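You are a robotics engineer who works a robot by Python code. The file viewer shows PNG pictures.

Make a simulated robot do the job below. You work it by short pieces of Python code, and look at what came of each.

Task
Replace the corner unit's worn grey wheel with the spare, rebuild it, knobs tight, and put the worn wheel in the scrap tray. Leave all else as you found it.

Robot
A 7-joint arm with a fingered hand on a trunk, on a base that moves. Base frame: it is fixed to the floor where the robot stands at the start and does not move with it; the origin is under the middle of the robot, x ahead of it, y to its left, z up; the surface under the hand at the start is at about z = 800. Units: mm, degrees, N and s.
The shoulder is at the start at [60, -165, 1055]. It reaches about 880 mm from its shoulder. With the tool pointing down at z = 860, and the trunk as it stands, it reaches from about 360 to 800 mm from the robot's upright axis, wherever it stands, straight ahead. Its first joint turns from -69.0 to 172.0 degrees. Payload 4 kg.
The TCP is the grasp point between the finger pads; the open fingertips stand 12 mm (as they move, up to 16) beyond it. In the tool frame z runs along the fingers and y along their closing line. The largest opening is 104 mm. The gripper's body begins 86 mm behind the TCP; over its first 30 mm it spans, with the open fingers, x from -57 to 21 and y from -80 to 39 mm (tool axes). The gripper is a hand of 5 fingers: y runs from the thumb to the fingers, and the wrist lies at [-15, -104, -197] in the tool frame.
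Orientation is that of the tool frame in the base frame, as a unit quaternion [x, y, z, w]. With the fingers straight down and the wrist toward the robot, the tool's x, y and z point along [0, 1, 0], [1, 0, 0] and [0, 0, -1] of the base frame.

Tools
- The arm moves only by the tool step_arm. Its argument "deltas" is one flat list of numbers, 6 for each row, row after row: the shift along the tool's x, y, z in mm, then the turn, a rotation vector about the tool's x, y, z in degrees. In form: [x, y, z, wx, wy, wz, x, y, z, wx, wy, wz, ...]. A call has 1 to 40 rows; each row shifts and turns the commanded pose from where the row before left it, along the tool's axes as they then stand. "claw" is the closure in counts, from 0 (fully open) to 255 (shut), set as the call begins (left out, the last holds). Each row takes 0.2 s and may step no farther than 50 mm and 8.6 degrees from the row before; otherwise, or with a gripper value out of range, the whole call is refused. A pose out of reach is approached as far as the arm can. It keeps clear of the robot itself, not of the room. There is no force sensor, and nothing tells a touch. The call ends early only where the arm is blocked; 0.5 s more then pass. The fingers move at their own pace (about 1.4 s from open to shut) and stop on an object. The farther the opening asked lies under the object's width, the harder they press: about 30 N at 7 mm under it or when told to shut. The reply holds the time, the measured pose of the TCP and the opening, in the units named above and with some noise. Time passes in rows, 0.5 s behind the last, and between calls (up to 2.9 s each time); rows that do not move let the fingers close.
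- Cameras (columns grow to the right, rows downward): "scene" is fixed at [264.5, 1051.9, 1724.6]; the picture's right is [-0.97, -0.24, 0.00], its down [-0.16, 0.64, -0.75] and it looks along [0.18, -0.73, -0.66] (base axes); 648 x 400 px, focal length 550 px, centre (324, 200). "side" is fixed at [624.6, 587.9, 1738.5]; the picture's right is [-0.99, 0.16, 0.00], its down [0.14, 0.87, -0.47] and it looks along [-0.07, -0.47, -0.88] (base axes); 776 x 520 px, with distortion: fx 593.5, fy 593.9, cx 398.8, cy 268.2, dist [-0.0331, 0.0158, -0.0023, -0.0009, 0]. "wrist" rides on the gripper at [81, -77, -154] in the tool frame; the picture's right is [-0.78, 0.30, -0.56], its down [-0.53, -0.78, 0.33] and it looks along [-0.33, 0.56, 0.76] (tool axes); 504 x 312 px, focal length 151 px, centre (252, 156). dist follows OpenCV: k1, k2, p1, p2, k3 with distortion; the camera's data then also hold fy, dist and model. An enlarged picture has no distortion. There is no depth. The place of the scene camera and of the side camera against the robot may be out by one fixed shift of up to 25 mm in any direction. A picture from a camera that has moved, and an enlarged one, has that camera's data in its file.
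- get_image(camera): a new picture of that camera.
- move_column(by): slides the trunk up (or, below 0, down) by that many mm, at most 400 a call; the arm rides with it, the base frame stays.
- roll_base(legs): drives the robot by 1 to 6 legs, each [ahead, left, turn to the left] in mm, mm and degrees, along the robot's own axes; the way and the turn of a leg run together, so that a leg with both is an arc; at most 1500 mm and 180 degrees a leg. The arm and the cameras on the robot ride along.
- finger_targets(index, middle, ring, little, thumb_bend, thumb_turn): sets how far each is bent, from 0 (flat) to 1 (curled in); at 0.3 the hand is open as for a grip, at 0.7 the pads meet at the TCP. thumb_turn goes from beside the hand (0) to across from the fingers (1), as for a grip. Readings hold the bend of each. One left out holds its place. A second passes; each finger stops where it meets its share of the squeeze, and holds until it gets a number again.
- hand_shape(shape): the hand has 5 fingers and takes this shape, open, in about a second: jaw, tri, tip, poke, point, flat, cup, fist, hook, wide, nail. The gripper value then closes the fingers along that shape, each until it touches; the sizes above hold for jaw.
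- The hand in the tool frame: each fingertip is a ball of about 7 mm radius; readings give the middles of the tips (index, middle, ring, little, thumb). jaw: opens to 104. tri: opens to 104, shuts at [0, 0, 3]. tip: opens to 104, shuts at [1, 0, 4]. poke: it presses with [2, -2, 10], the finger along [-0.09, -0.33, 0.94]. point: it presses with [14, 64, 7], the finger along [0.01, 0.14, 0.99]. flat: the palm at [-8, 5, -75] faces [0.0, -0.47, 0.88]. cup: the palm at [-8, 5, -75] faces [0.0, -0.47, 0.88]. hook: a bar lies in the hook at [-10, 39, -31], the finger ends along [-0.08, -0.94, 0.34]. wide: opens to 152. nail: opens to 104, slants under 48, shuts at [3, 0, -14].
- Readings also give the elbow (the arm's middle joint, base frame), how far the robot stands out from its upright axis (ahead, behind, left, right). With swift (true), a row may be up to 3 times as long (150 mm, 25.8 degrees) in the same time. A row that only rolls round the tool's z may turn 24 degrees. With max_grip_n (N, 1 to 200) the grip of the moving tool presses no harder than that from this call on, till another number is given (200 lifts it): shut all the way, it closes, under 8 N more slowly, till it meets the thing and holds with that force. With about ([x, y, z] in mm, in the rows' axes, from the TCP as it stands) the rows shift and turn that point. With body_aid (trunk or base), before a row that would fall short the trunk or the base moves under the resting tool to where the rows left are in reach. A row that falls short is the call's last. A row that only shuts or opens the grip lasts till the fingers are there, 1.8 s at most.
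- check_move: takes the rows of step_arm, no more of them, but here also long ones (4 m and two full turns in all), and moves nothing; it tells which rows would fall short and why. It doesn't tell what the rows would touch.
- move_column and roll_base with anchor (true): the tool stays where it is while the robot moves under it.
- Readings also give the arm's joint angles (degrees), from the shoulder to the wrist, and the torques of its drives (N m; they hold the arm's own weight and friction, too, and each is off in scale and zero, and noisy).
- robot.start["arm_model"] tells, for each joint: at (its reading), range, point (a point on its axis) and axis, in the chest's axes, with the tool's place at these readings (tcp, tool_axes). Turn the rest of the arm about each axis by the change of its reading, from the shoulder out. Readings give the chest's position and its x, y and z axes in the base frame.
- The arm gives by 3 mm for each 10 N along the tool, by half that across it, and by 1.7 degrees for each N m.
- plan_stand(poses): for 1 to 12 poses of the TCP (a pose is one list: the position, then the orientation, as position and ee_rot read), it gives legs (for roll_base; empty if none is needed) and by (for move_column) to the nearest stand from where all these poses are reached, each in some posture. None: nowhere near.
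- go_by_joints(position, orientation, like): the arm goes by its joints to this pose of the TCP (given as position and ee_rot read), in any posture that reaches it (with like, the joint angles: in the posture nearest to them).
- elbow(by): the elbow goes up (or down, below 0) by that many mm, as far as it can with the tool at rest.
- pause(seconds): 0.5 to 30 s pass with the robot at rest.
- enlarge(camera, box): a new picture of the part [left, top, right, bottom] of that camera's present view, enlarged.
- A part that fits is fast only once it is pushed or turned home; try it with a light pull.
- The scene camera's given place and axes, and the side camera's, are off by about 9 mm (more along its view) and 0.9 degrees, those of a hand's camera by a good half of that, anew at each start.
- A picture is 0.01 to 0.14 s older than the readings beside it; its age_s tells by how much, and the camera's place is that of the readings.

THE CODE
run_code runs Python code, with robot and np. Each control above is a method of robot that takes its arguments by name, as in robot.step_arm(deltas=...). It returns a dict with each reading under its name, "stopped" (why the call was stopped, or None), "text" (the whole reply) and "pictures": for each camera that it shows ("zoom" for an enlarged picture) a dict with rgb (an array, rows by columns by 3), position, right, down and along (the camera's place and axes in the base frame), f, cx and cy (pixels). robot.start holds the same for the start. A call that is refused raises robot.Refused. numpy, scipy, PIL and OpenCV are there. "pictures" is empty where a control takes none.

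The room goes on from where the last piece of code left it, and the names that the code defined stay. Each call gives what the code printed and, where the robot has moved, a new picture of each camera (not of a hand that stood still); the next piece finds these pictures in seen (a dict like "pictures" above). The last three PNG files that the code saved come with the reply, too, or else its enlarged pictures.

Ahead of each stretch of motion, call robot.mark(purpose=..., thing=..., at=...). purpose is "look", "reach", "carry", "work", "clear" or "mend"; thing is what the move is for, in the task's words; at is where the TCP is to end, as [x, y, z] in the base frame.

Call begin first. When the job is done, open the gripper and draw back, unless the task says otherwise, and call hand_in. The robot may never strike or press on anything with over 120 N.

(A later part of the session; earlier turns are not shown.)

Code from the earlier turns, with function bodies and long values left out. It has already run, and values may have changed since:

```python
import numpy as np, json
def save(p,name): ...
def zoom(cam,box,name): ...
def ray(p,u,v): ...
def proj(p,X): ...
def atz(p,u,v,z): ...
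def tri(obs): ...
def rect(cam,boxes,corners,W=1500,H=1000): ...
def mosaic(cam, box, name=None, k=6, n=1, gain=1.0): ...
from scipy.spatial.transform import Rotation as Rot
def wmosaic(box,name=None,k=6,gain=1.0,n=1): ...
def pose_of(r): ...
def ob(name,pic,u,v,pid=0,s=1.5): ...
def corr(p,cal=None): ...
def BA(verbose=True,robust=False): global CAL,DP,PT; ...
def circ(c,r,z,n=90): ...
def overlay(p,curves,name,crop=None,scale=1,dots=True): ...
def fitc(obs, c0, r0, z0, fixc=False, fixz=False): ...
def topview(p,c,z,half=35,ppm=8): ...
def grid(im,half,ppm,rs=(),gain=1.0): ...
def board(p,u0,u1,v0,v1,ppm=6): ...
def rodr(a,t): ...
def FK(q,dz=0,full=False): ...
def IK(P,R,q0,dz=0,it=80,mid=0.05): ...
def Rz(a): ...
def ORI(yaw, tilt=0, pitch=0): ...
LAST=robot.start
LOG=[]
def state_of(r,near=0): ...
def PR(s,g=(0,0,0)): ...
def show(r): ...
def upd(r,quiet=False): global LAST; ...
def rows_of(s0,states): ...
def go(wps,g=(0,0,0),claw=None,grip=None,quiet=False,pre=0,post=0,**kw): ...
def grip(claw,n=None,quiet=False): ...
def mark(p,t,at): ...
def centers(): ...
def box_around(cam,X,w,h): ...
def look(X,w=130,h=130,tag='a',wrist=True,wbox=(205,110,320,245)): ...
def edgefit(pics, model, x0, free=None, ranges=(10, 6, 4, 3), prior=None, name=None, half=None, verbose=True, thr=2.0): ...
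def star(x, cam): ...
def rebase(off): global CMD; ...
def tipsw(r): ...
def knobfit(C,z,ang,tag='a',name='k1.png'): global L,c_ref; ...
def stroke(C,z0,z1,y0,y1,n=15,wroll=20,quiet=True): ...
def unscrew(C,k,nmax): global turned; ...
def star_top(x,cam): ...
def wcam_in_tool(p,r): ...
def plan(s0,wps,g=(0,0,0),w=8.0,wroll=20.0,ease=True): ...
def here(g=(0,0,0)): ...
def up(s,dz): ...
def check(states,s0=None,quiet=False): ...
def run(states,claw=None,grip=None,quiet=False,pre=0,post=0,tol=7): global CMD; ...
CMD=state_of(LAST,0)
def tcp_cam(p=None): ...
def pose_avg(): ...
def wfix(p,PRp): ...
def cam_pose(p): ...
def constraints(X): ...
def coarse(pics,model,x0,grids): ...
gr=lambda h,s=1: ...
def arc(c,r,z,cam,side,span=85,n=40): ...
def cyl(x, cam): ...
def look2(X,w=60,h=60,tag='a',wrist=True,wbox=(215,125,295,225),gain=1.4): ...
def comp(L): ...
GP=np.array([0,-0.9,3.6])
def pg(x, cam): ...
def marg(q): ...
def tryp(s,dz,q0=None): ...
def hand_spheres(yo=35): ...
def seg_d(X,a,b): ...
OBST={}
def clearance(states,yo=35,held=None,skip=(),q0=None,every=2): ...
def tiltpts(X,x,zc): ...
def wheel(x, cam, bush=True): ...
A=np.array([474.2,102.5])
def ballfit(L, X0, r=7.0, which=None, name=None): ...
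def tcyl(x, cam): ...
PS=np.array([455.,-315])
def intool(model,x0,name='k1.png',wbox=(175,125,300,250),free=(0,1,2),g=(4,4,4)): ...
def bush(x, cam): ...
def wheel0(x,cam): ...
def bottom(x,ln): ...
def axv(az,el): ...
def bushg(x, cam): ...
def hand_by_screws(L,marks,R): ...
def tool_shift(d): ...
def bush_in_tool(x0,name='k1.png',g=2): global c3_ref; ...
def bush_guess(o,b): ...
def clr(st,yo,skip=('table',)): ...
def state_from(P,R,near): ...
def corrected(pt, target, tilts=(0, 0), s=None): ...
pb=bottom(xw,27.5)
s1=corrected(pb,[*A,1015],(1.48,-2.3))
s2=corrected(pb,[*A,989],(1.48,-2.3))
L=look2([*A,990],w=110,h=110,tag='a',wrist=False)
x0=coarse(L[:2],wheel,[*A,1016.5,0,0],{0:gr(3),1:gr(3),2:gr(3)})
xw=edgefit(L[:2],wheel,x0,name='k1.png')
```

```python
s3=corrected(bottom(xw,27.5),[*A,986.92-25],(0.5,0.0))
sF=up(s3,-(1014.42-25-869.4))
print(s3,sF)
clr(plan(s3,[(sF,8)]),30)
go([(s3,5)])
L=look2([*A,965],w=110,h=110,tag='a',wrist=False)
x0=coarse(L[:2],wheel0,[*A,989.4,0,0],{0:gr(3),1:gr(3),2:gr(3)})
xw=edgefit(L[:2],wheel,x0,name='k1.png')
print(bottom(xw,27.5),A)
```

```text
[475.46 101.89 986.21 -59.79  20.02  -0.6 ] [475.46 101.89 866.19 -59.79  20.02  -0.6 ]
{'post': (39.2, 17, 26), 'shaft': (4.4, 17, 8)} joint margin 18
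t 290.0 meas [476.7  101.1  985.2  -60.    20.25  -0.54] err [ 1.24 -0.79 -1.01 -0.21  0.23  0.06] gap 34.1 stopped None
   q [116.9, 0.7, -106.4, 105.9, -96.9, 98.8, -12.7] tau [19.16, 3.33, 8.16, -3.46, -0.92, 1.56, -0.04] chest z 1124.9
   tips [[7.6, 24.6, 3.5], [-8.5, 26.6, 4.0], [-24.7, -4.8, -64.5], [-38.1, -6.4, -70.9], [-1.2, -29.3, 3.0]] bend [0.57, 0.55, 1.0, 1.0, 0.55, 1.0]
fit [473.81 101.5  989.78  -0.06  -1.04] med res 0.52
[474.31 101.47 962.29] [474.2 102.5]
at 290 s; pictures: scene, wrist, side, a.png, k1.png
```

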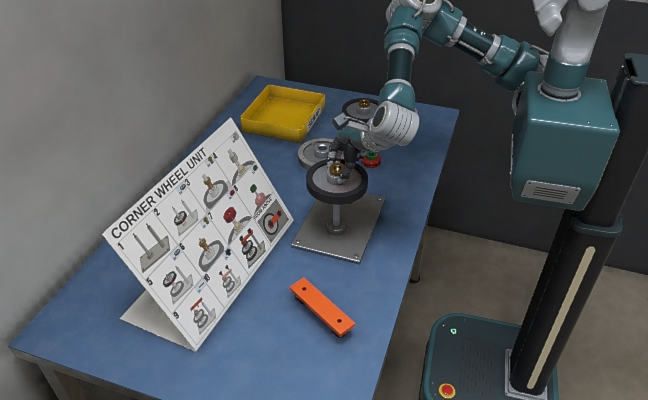

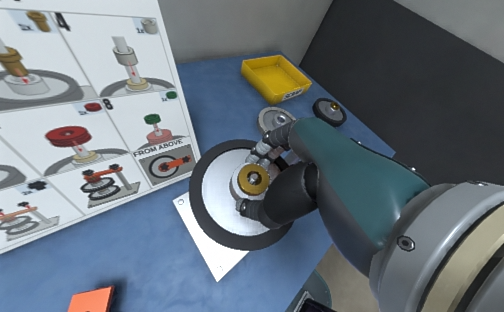

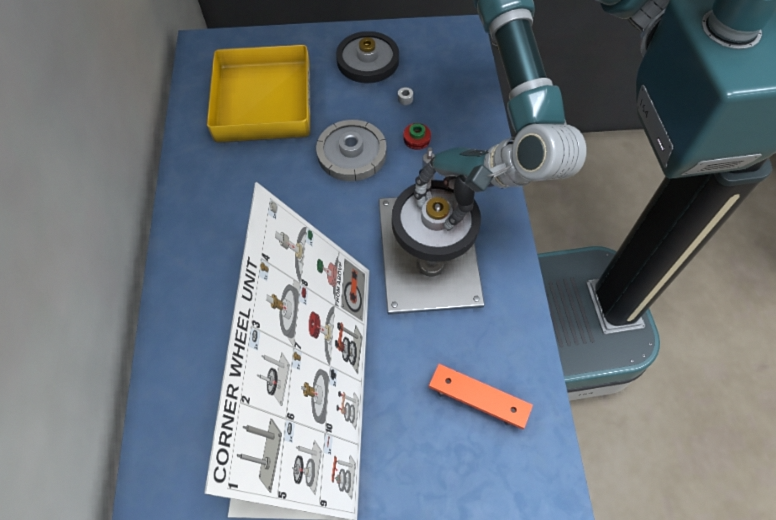

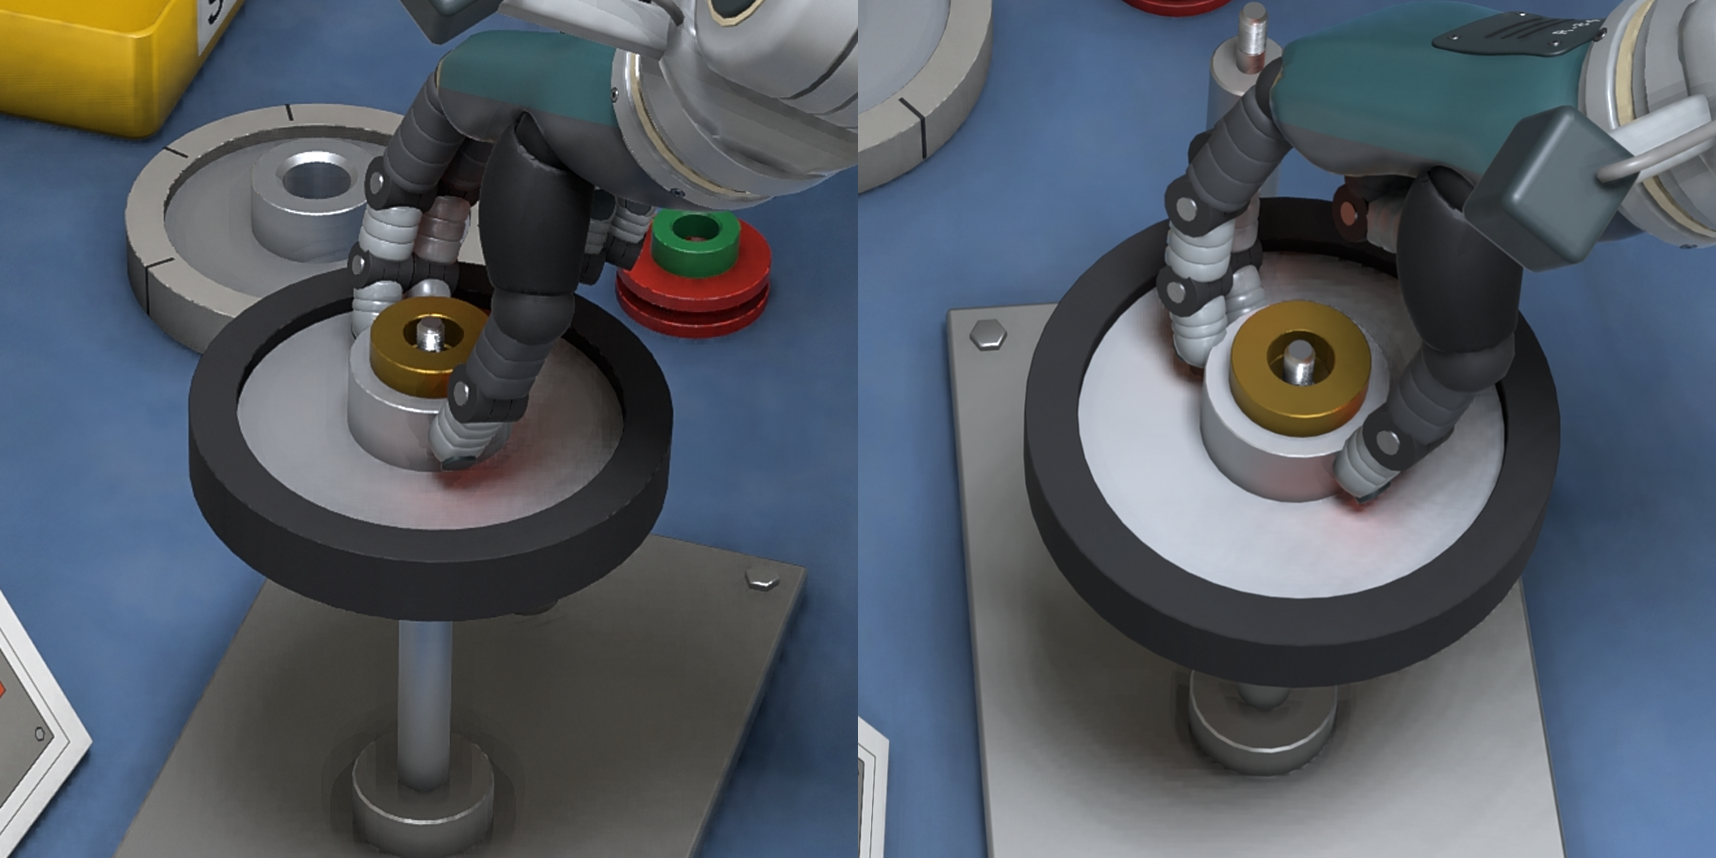

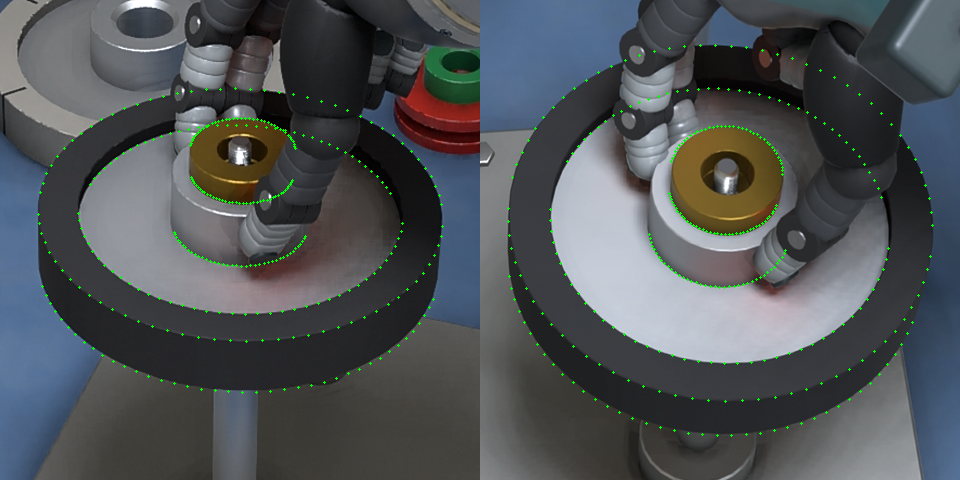

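```python
sF=up(CMD,-(989.78-871.4));sF[:2]+=[0.1,0.5]
go([(sF,14)])
L=look2([*A,860],w=110,h=110,tag='a',wrist=False)
x0=coarse(L[:2],wheel0,[*A,871.4,0,0],{0:gr(3),1:gr(3),2:gr(4)})
xw=edgefit(L[:2],wheel,x0,name='k1.png')
print(bottom(xw,27.5),A)
```

```text
t 292.4 meas [477.3  102.9  866.5  -60.    20.14  -0.51] err [ 1.74  0.51 -1.33 -0.21  0.12  0.09] gap 33.9 stopped None
   q [100.0, -2.0, -112.6, 103.8, -111.9, 98.5, -6.4] tau [20.5, 0.56, 9.53, -1.95, -1.46, 0.98, 0.11] chest z 1127.1
   tips [[8.3, 24.2, 3.7], [-8.5, 26.6, 4.0], [-24.7, -4.8, -64.5], [-38.1, -6.4, -70.9], [-1.2, -29.3, 3.0]] bend [0.57, 0.55, 1.0, 1.0, 0.56, 1.0]
fit [475.05 103.56 873.16  -0.23  -0.58] med res 0.51
[475.32 103.45 845.66] [474.2 102.5]
at 292 s; pictures: scene, wrist, side, a.png, k1.png
```

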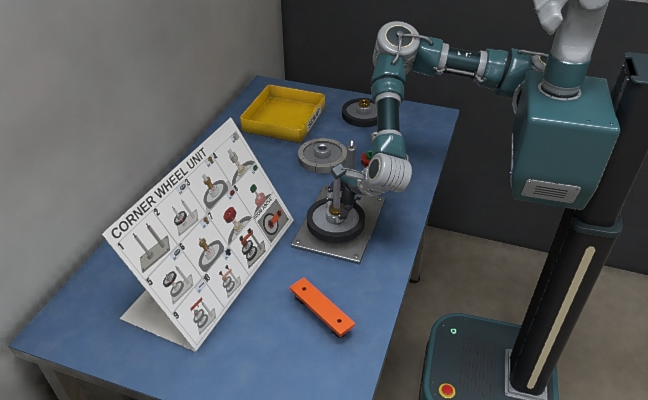

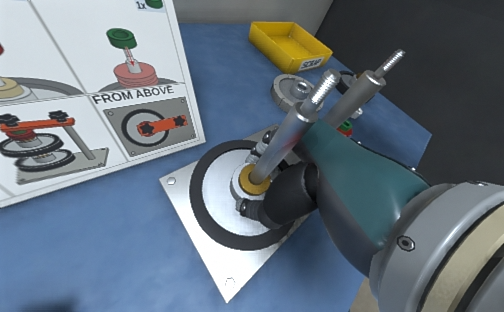

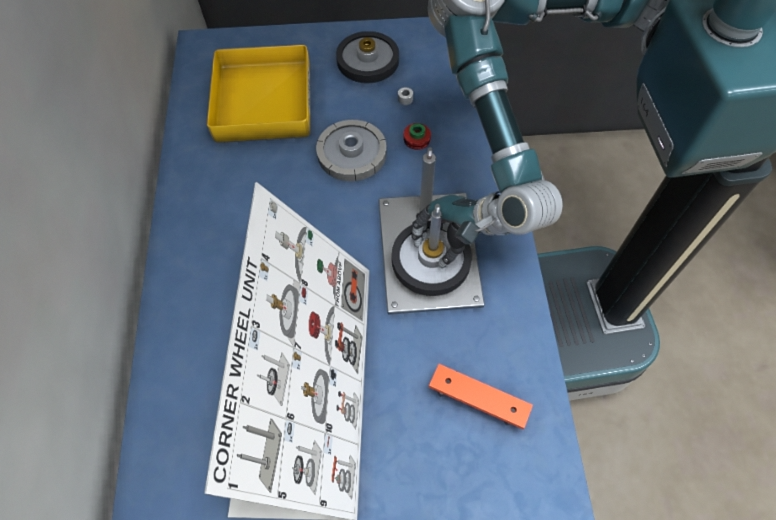

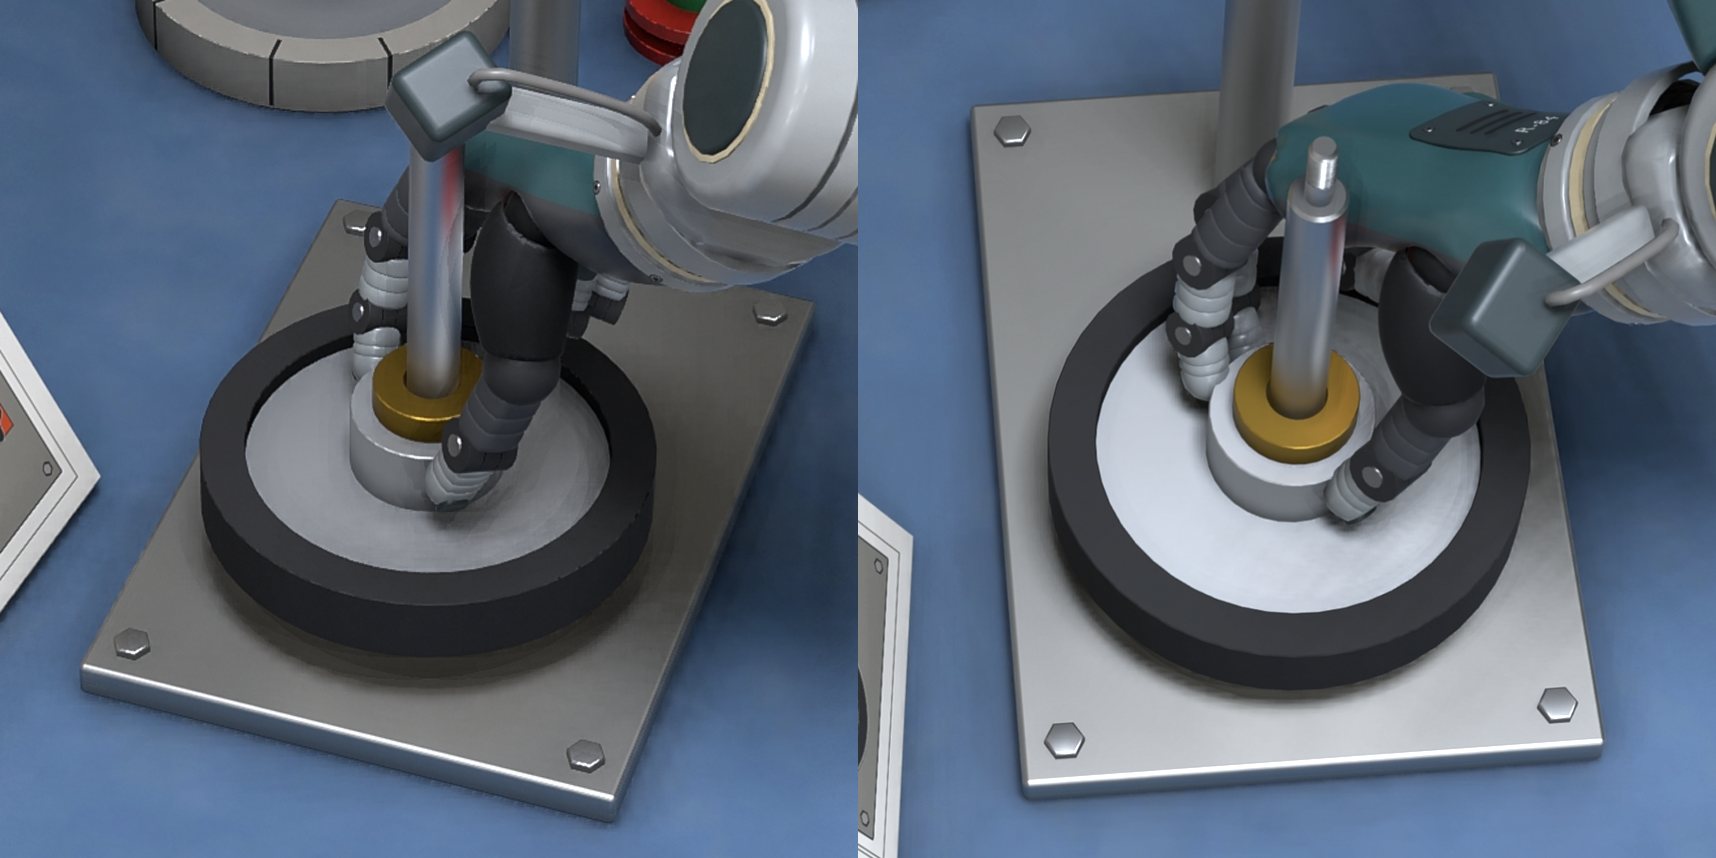

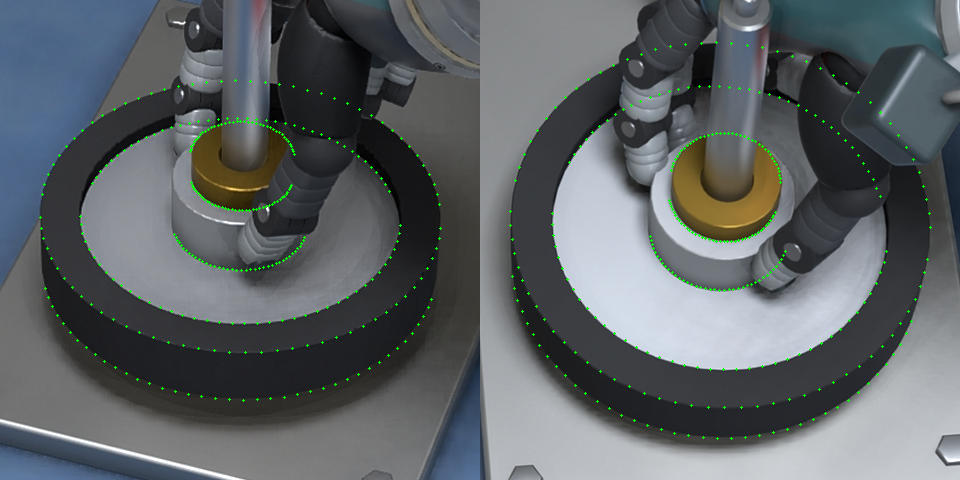

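```python
sF=up(CMD,-4.2);sF[:2]+=[-0.8,-0.9]
go([(sF,3)],claw=255,grip=10)
L=look2([*A,860],w=110,h=110,tag='a',wrist=False)
xw=edgefit(L[:2],wheel,[*A,869.6,0,0])
c_ref=np.array(PS[:2])
L=look2([454.5,-311.5,812],w=40,h=40,tag='b',wrist=False)
x0=coarse(L[:2],cyl,[454.5,-311.5,821.7,15.9,19.3],{0:gr(3),1:gr(3),2:gr(2)})
xs=edgefit(L[:2],cyl,x0,free=[0,1,2],ranges=(6,4,3),name='k1.png')
xs2=edgefit(L[:2],cyl,[*xs[:2],821.7,15.9,19.3],free=[0,1],ranges=(6,4,3))
for e in LOG:
    p=e['position']
    if abs(p[0]-455)<12 and abs(p[1]+313)<12: print(e['clock'],p,e['finger_gap'],e['joint angles'],e['chest position'][2],e['fingertips'][:2],e['fingertips'][4])
```

```text
t 293.5 meas [476.8  101.2  865.7  -59.99  20.36  -0.57] err [ 2.04 -0.29  2.07 -0.2   0.34  0.03] gap 38.1 stopped None
   q [99.7, -2.0, -112.9, 104.1, -112.2, 98.5, -5.9] tau [18.74, 0.71, 8.76, -0.59, -0.44, 0.96, -0.16] chest z 1127.1
   tips [[8.3, 24.3, 3.9], [-8.5, 26.6, 4.0], [-24.7, -4.8, -64.5], [-38.1, -6.4, -70.9], [1.1, -30.3, 2.7]] bend [0.56, 0.55, 1.0, 1.0, 0.55, 1.0]
fit [474.75 103.07 869.39   0.03  -0.24] med res 0.51
fit [ 454.62 -311.12  822.03   15.9    19.3 ] med res 0.04
fit [ 454.58 -311.45  821.7    15.9    19.3 ] med res 0.32
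210.1 [455.1, -317.2, 817.0] 24.6 [102.0, 91.4, -128.3, 125.0, -146.0, 40.1, -83.0] 1125.8 [[8.7, 19.3, 3.8], [-9.4, 17.5, 3.8]] [0.2, -20.6, 2.6]
210.8 [456.2, -319.0, 816.0] 22.7 [101.9, 91.3, -128.3, 124.8, -146.1, 40.0, -82.9] 1125.9 [[8.7, 19.3, 3.8], [-7.6, 17.7, 3.9]] [-0.4, -21.6, 2.8]
212.6 [456.3, -318.9, 815.9] 58.0 [101.9, 91.3, -128.4, 124.8, -146.3, 40.0, -82.8] 1125.8 [[9.4, 35.7, 4.2], [-9.7, 35.6, 3.6]] [-0.2, -35.9, 2.3]
at 294 s; pictures: scene, wrist, side, a.png, b.png, k1.png
```

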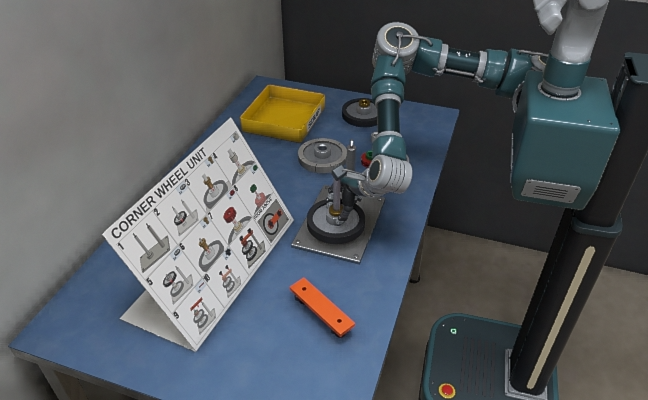

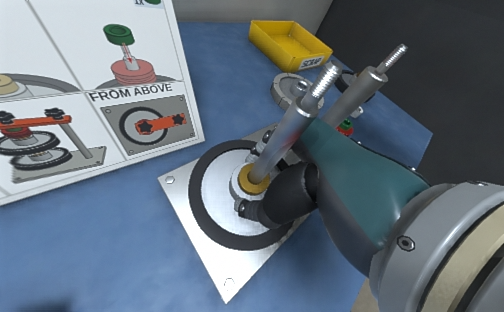

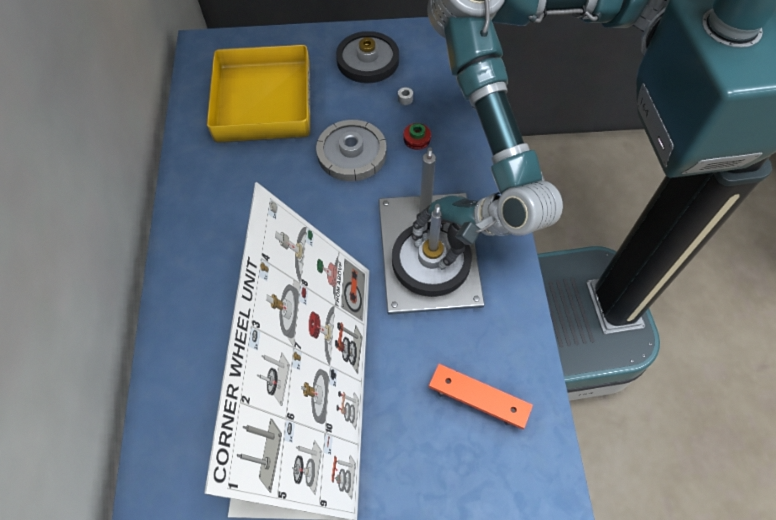

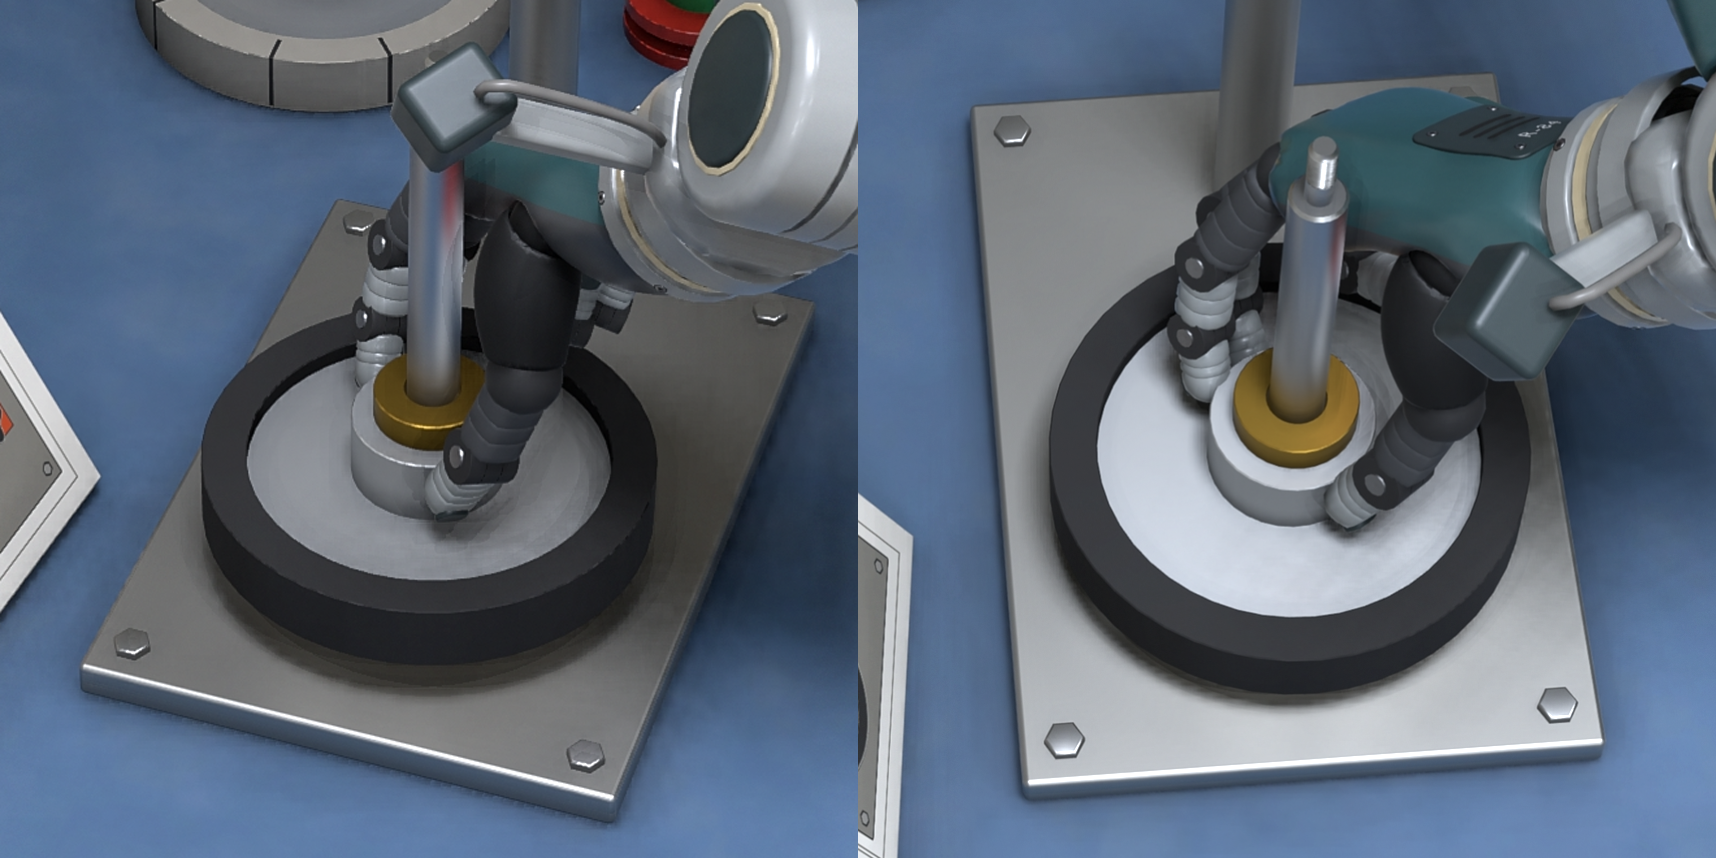

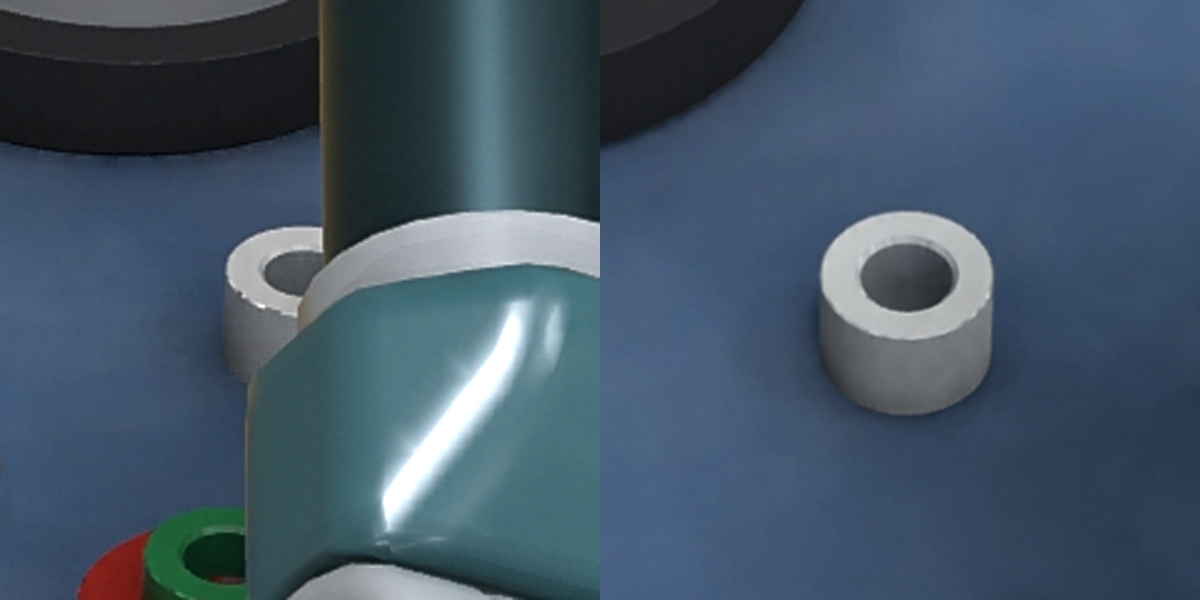

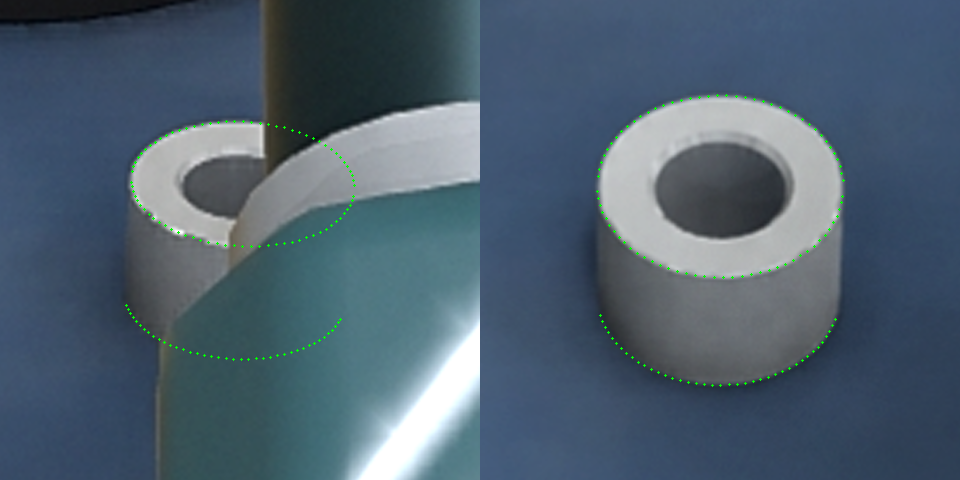

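```python
h=here(GP);print(h)
PSs=np.array([454.6,-311.3]);tg=PSs+[1.5,-5]
wps=[([h[0]-0.5,h[1],1040,-60,22,0],25,25),([462,-130,1050,-42,22,0],45,60),([*tg,930,-28,21,0],45,50),([*tg,846,-28,21,0],20)]
st=plan(CMD,wps,GP);print(len(st))
c=clr(st,38)
if check(st):
    mark('clear','spare wheel',[h[0],h[1],1040])
    grip(105,quiet=True)
    mark('reach','white spacer',[*tg,816])
    run(st)
    c_ref=PSs
    x,s=intool(cyl,[*tg,821.7,15.9,19.3])
    print(x,s,'gp',s[:3]+ORI(*s[3:])@np.array(GP))
    L=look2([*PSs,830],w=60,h=60,tag='a')
```

```text
[475.39 102.86 860.23 -59.79  20.02  -0.6 ]
23
{'post': (34.8, 2, 26), 'shaft': (5.2, 0, 8), 'upper': (30.1, 22, 25), 'upperhub': (57.0, 22, 26), 'spacer': (24.4, 22, 14)} joint margin 6
check: every row is in reach
t 300.2 meas [ 455.7  -317.9   846.9   -28.34   21.15    0.13] err [-0.59 -0.04 -2.46 -0.34  0.15  0.13] gap 60.6 stopped None
   q [103.9, 92.9, -123.3, 127.1, -138.1, 46.1, -89.9] tau [8.09, -2.42, 8.2, 0.91, -0.39, -0.29, -0.1] chest z 1125.9
   tips [[9.3, 37.4, 3.3], [-9.0, 37.7, 4.3], [-24.9, -6.4, -55.0], [-36.8, -7.9, -61.8], [0.1, -38.7, 2.7]] bend [0.47, 0.46, 0.95, 0.96, 0.47, 1.0]
[ 455.19 -312.21  819.98   15.9    19.3 ] [ 455.21 -316.89  847.05  -28.45   21.18    0.19] gp [ 455.03 -315.32  843.7 ]
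at 300 s; pictures: scene, wrist, side, k1.png, a.png
```

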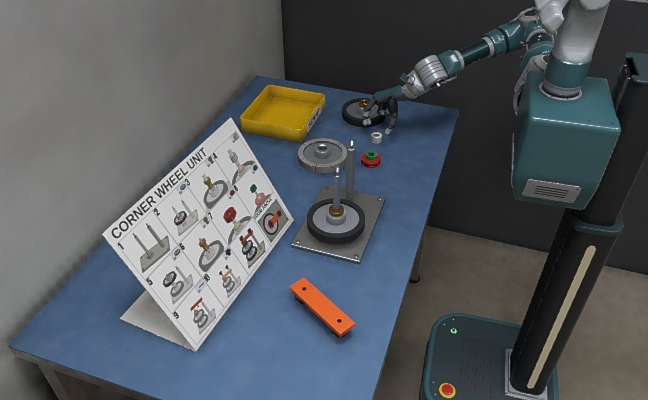

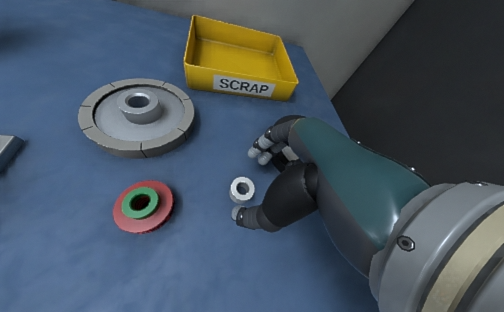

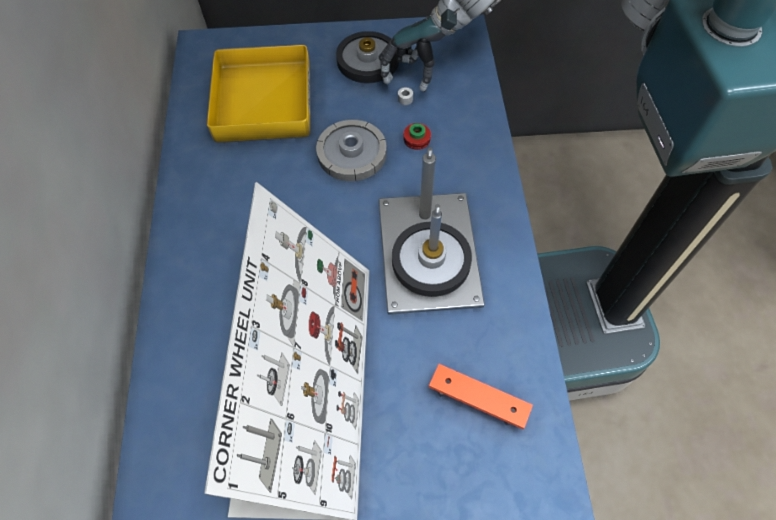

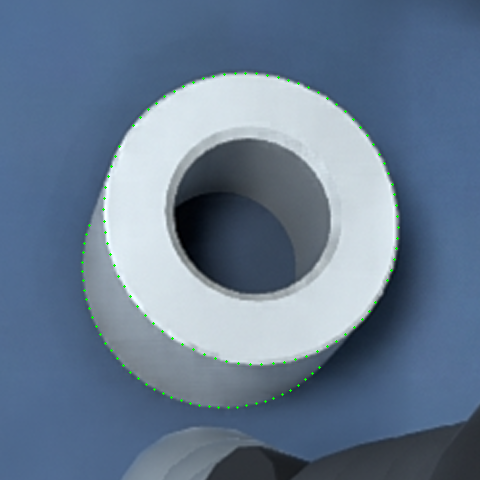

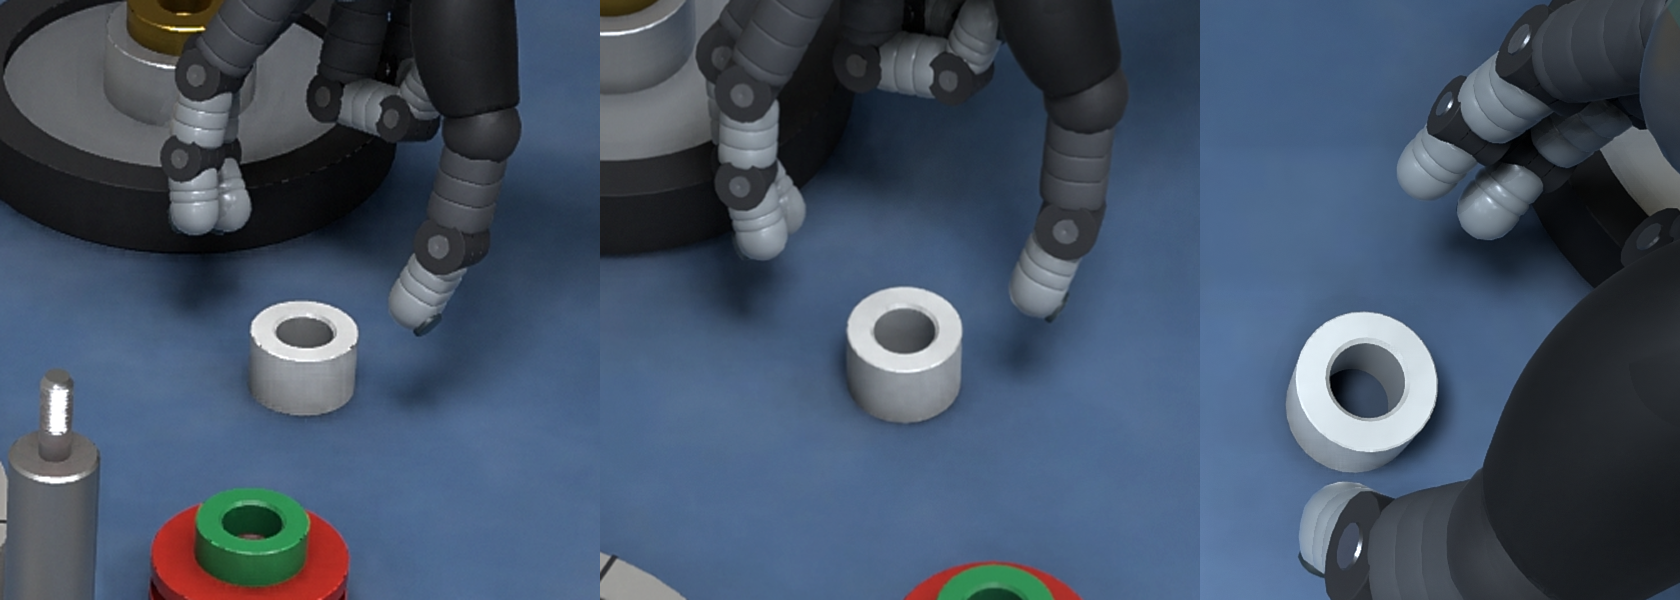

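```python
h=here(GP);t=h.copy();t[:3]+=[0.1,3.1,-30.8]
go([(up(t,14),12,6),(t,7)],GP,quiet=True)
grip(255,10)
c_ref=PSs
x,s=intool(cyl,[*(h[:2]+[-1,4]),820.5,15.9,19.3]);gp=s[:3]+ORI(*s[3:])@np.array(GP)
print(x,gp,x[:3]-gp, tipsw(LAST))
L=look2([*PSs,820],w=50,h=50,tag='a')
```

```text
t 303.8 meas [ 457.3  -315.6   816.7   -28.03   21.37    0.21] err [ 0.91 -0.84 -1.86 -0.03  0.37  0.21] gap 24.5 stopped None
   q [100.2, 90.3, -125.9, 125.0, -145.3, 42.1, -83.6] tau [7.71, -2.92, 8.03, 1.13, -0.46, -0.25, -0.08] chest z 1125.9
   tips [[9.0, 17.2, 4.2], [-8.0, 16.6, 4.7], [-25.4, -7.1, -58.1], [-35.9, -7.6, -63.4], [-0.7, -23.0, 3.3]] bend [0.62, 0.63, 0.97, 0.98, 0.58, 1.0]
[ 455.53 -312.32  820.74   15.9    19.3 ] [ 456.31 -313.92  814.05] [-0.78  1.59  6.69] [[ 477.14 -314.91  816.01]
 [ 469.25 -328.44  809.35]
 [ 437.23 -304.33  813.45]]
at 304 s; pictures: scene, wrist, side, k1.png, a.png
```

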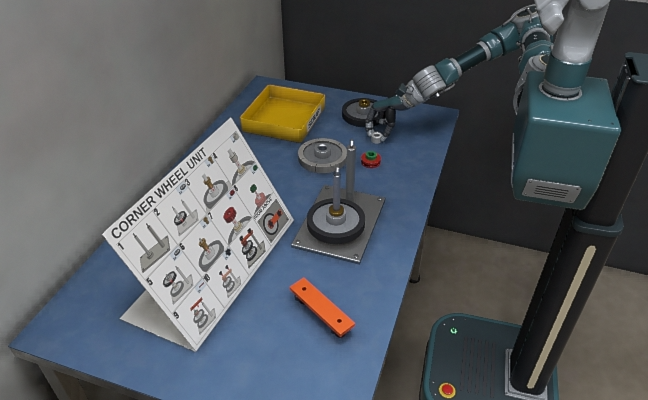

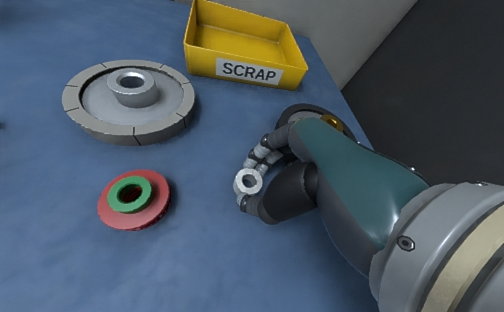

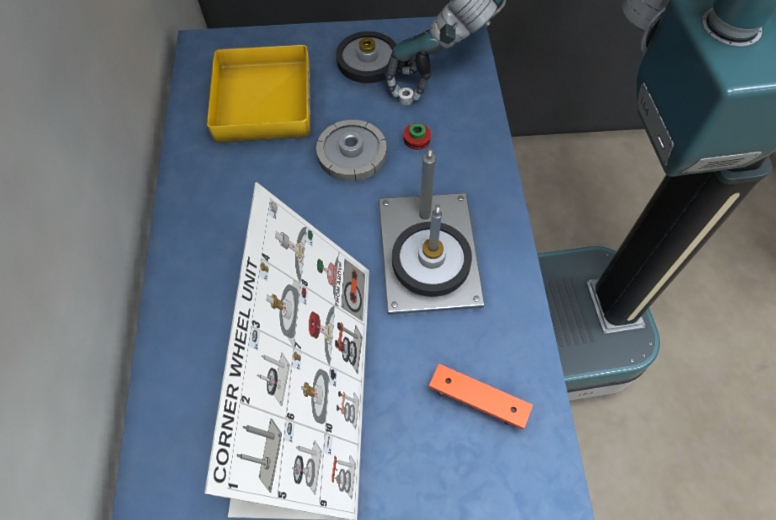

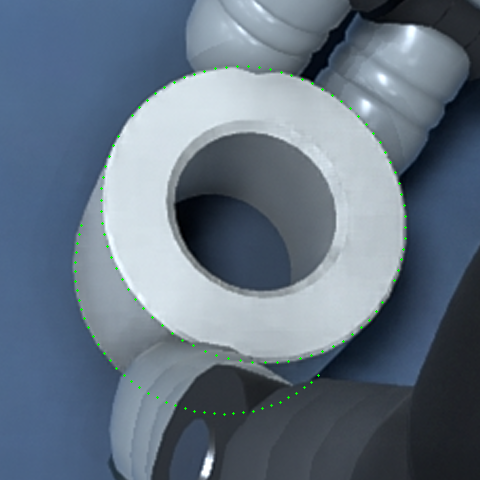

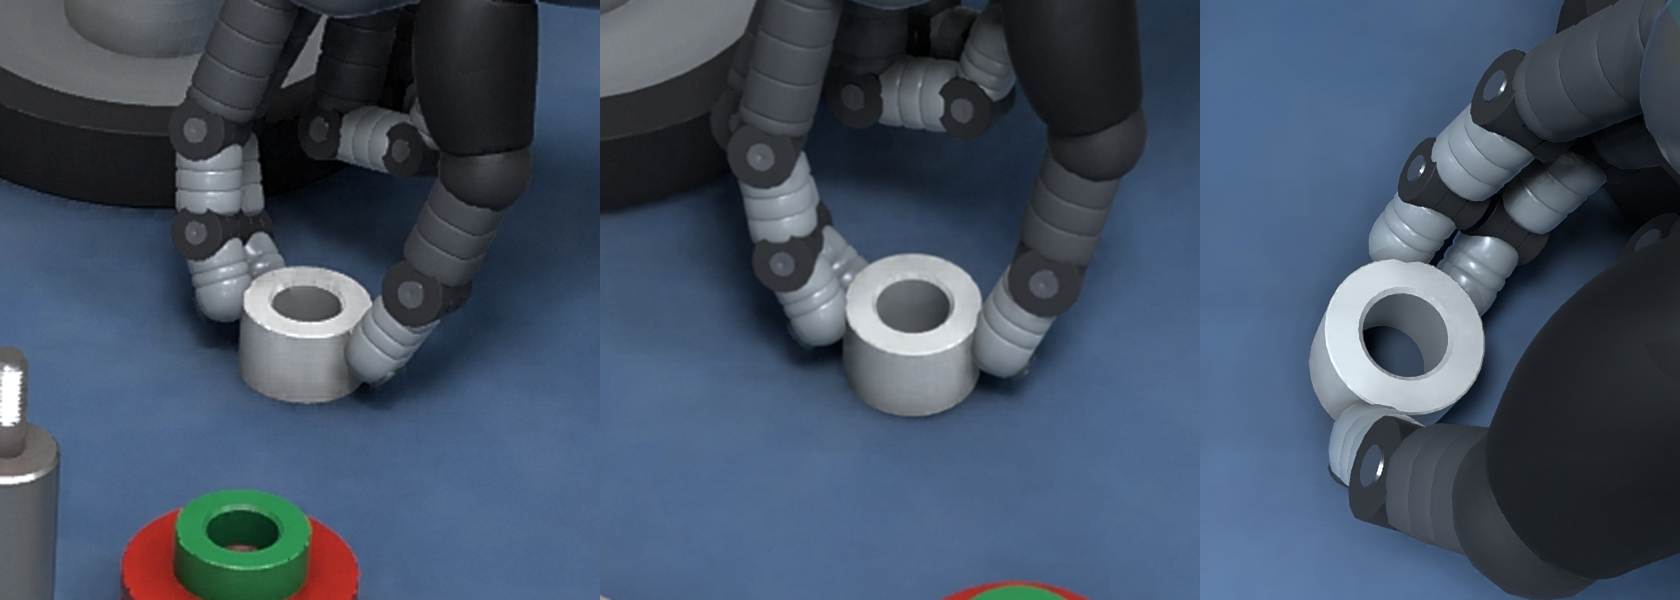

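```python
OBST.pop('spacer',None)
h=here(GP);tg=np.array(A)-[0.2,1.8]-[1.0,-0.7]
wps=[(up(h,110),30,50),([460,-130,1062,-42,21,0],45,60),([*tg,1058,-60,21,0],40,25),([*tg,1027,-60,21,0],10)]
st=plan(CMD,wps,GP);print(len(st));c=clr(st,22)
mark('carry','white spacer',[474.2,102.5,895])
run(st)
c_ref=np.array(A)
L=look2([*A,1020],w=50,h=50,tag='a')
x0=coarse(L[:2],tcyl,[*A,1033,0,0,15.9,19.3],{0:gr(4),1:gr(4),2:gr(4)})
xs=edgefit(L[:2],tcyl,x0,free=[0,1,2,3,4],ranges=(6,4,3),name='k1.png')
print(bottom(xs,20),A)
```

```text
19
{'post': (50.4, 12, 24), 'shaft': (22.8, 18, 14), 'upper': (27.2, 0, 15)} joint margin 7
t 307.9 meas [ 472.1    97.7  1030.3   -59.95   21.17    0.17] err [-0.23 -2.28 -0.06  0.05  0.17  0.17] gap 22.6 stopped None
   q [119.9, 2.8, -102.1, 105.7, -94.3, 101.4, -15.7] tau [16.06, 3.14, 7.19, -2.68, -0.59, 0.57, -0.08] chest z 1125.4
   tips [[9.0, 17.2, 4.2], [-8.0, 16.6, 4.7], [-24.5, -4.3, -65.5], [-36.7, -6.2, -71.2], [-0.7, -23.0, 3.3]] bend [0.62, 0.63, 1.0, 1.0, 0.58, 1.0]
fit [ 473.66  101.27 1033.31    2.64   -0.64   15.9    19.3 ] med res 0.53
[ 473.88  102.19 1013.34] [474.2 102.5]
at 308 s; pictures: scene, wrist, side, a.png, k1.png
```

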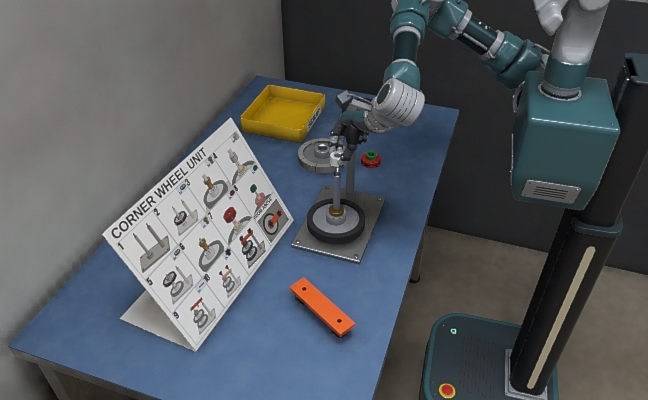

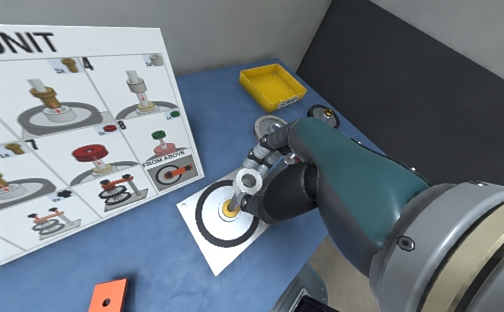

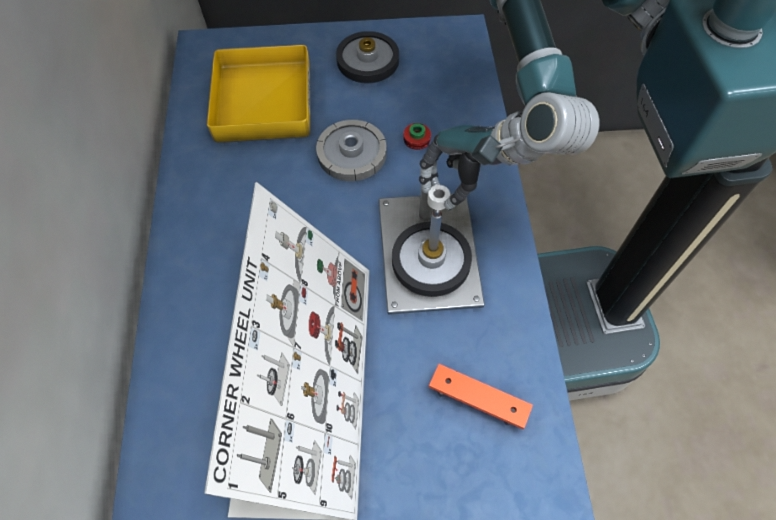

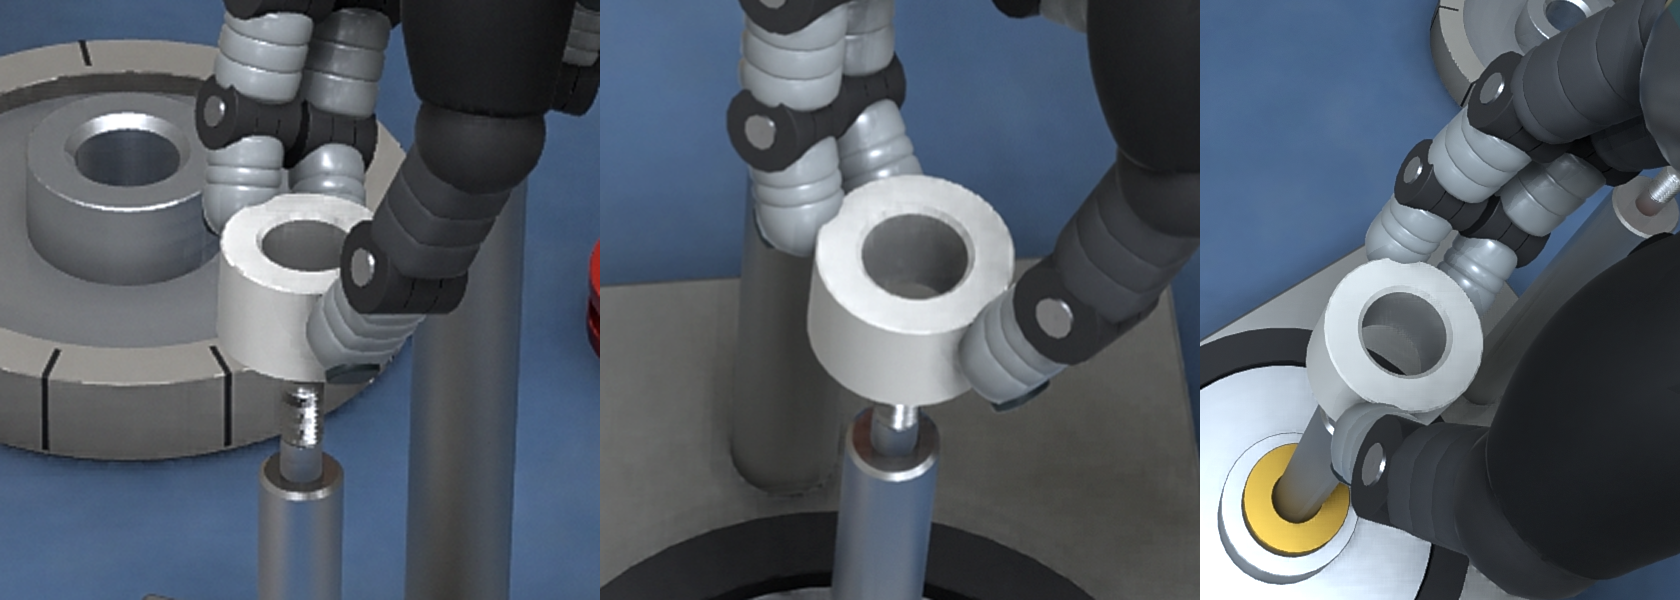

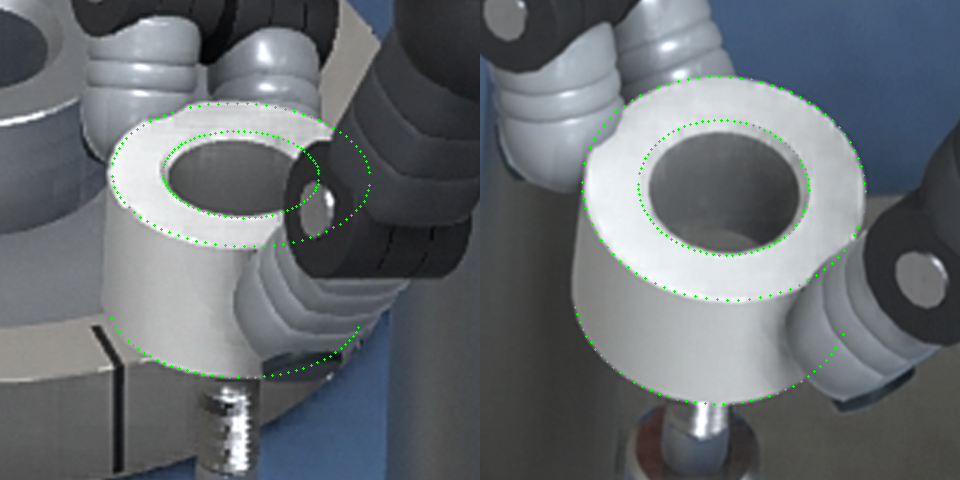

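```python
pb=bottom(xs,20)
s1=corrected(pb,[*A,990],(1.5,-0.2));s2=up(s1,-22);print(s1)
clr(plan(s2,[(up(s2,-90),10)]),22)
go([(s1,9,0),(s2,5)])
L=look2([*A,980],w=50,h=50,tag='a')
x0=coarse(L[:2],tcyl,[*A,988,0,0,15.9,19.3],{0:gr(2),1:gr(2),2:gr(4)})
xs=edgefit(L[:2],tcyl,x0,free=[0,1,2,3,4],ranges=(6,4,3),name='k1.png')
print(bottom(xs,20),A)
```

```text
[ 472.71  100.73 1007.08  -59.55   20.07   -1.28]
{'post': (41.5, 11, 26), 'shaft': (6.2, 11, 14)} joint margin 18
t 310.1 meas [473.   100.1  984.3  -59.72  20.18  -0.82] err [ 0.29 -0.63 -0.78 -0.17  0.11  0.46] gap 21.7 stopped None
   q [116.1, 0.7, -106.0, 106.3, -97.6, 99.7, -12.5] tau [16.14, 2.45, 7.03, -3.1, -0.53, 0.62, -0.07] chest z 1125.4
   tips [[9.0, 17.2, 4.2], [-8.7, 16.0, 3.9], [-24.5, -4.3, -65.5], [-36.7, -6.2, -71.2], [0.7, -22.7, 3.0]] bend [0.62, 0.63, 1.0, 1.0, 0.59, 1.0]
fit [474.17 102.62 988.19   0.84  -0.39  15.9   19.3 ] med res 0.52
[474.3  102.91 968.19] [474.2 102.5]
at 310 s; pictures: scene, wrist, side, a.png, k1.png
```

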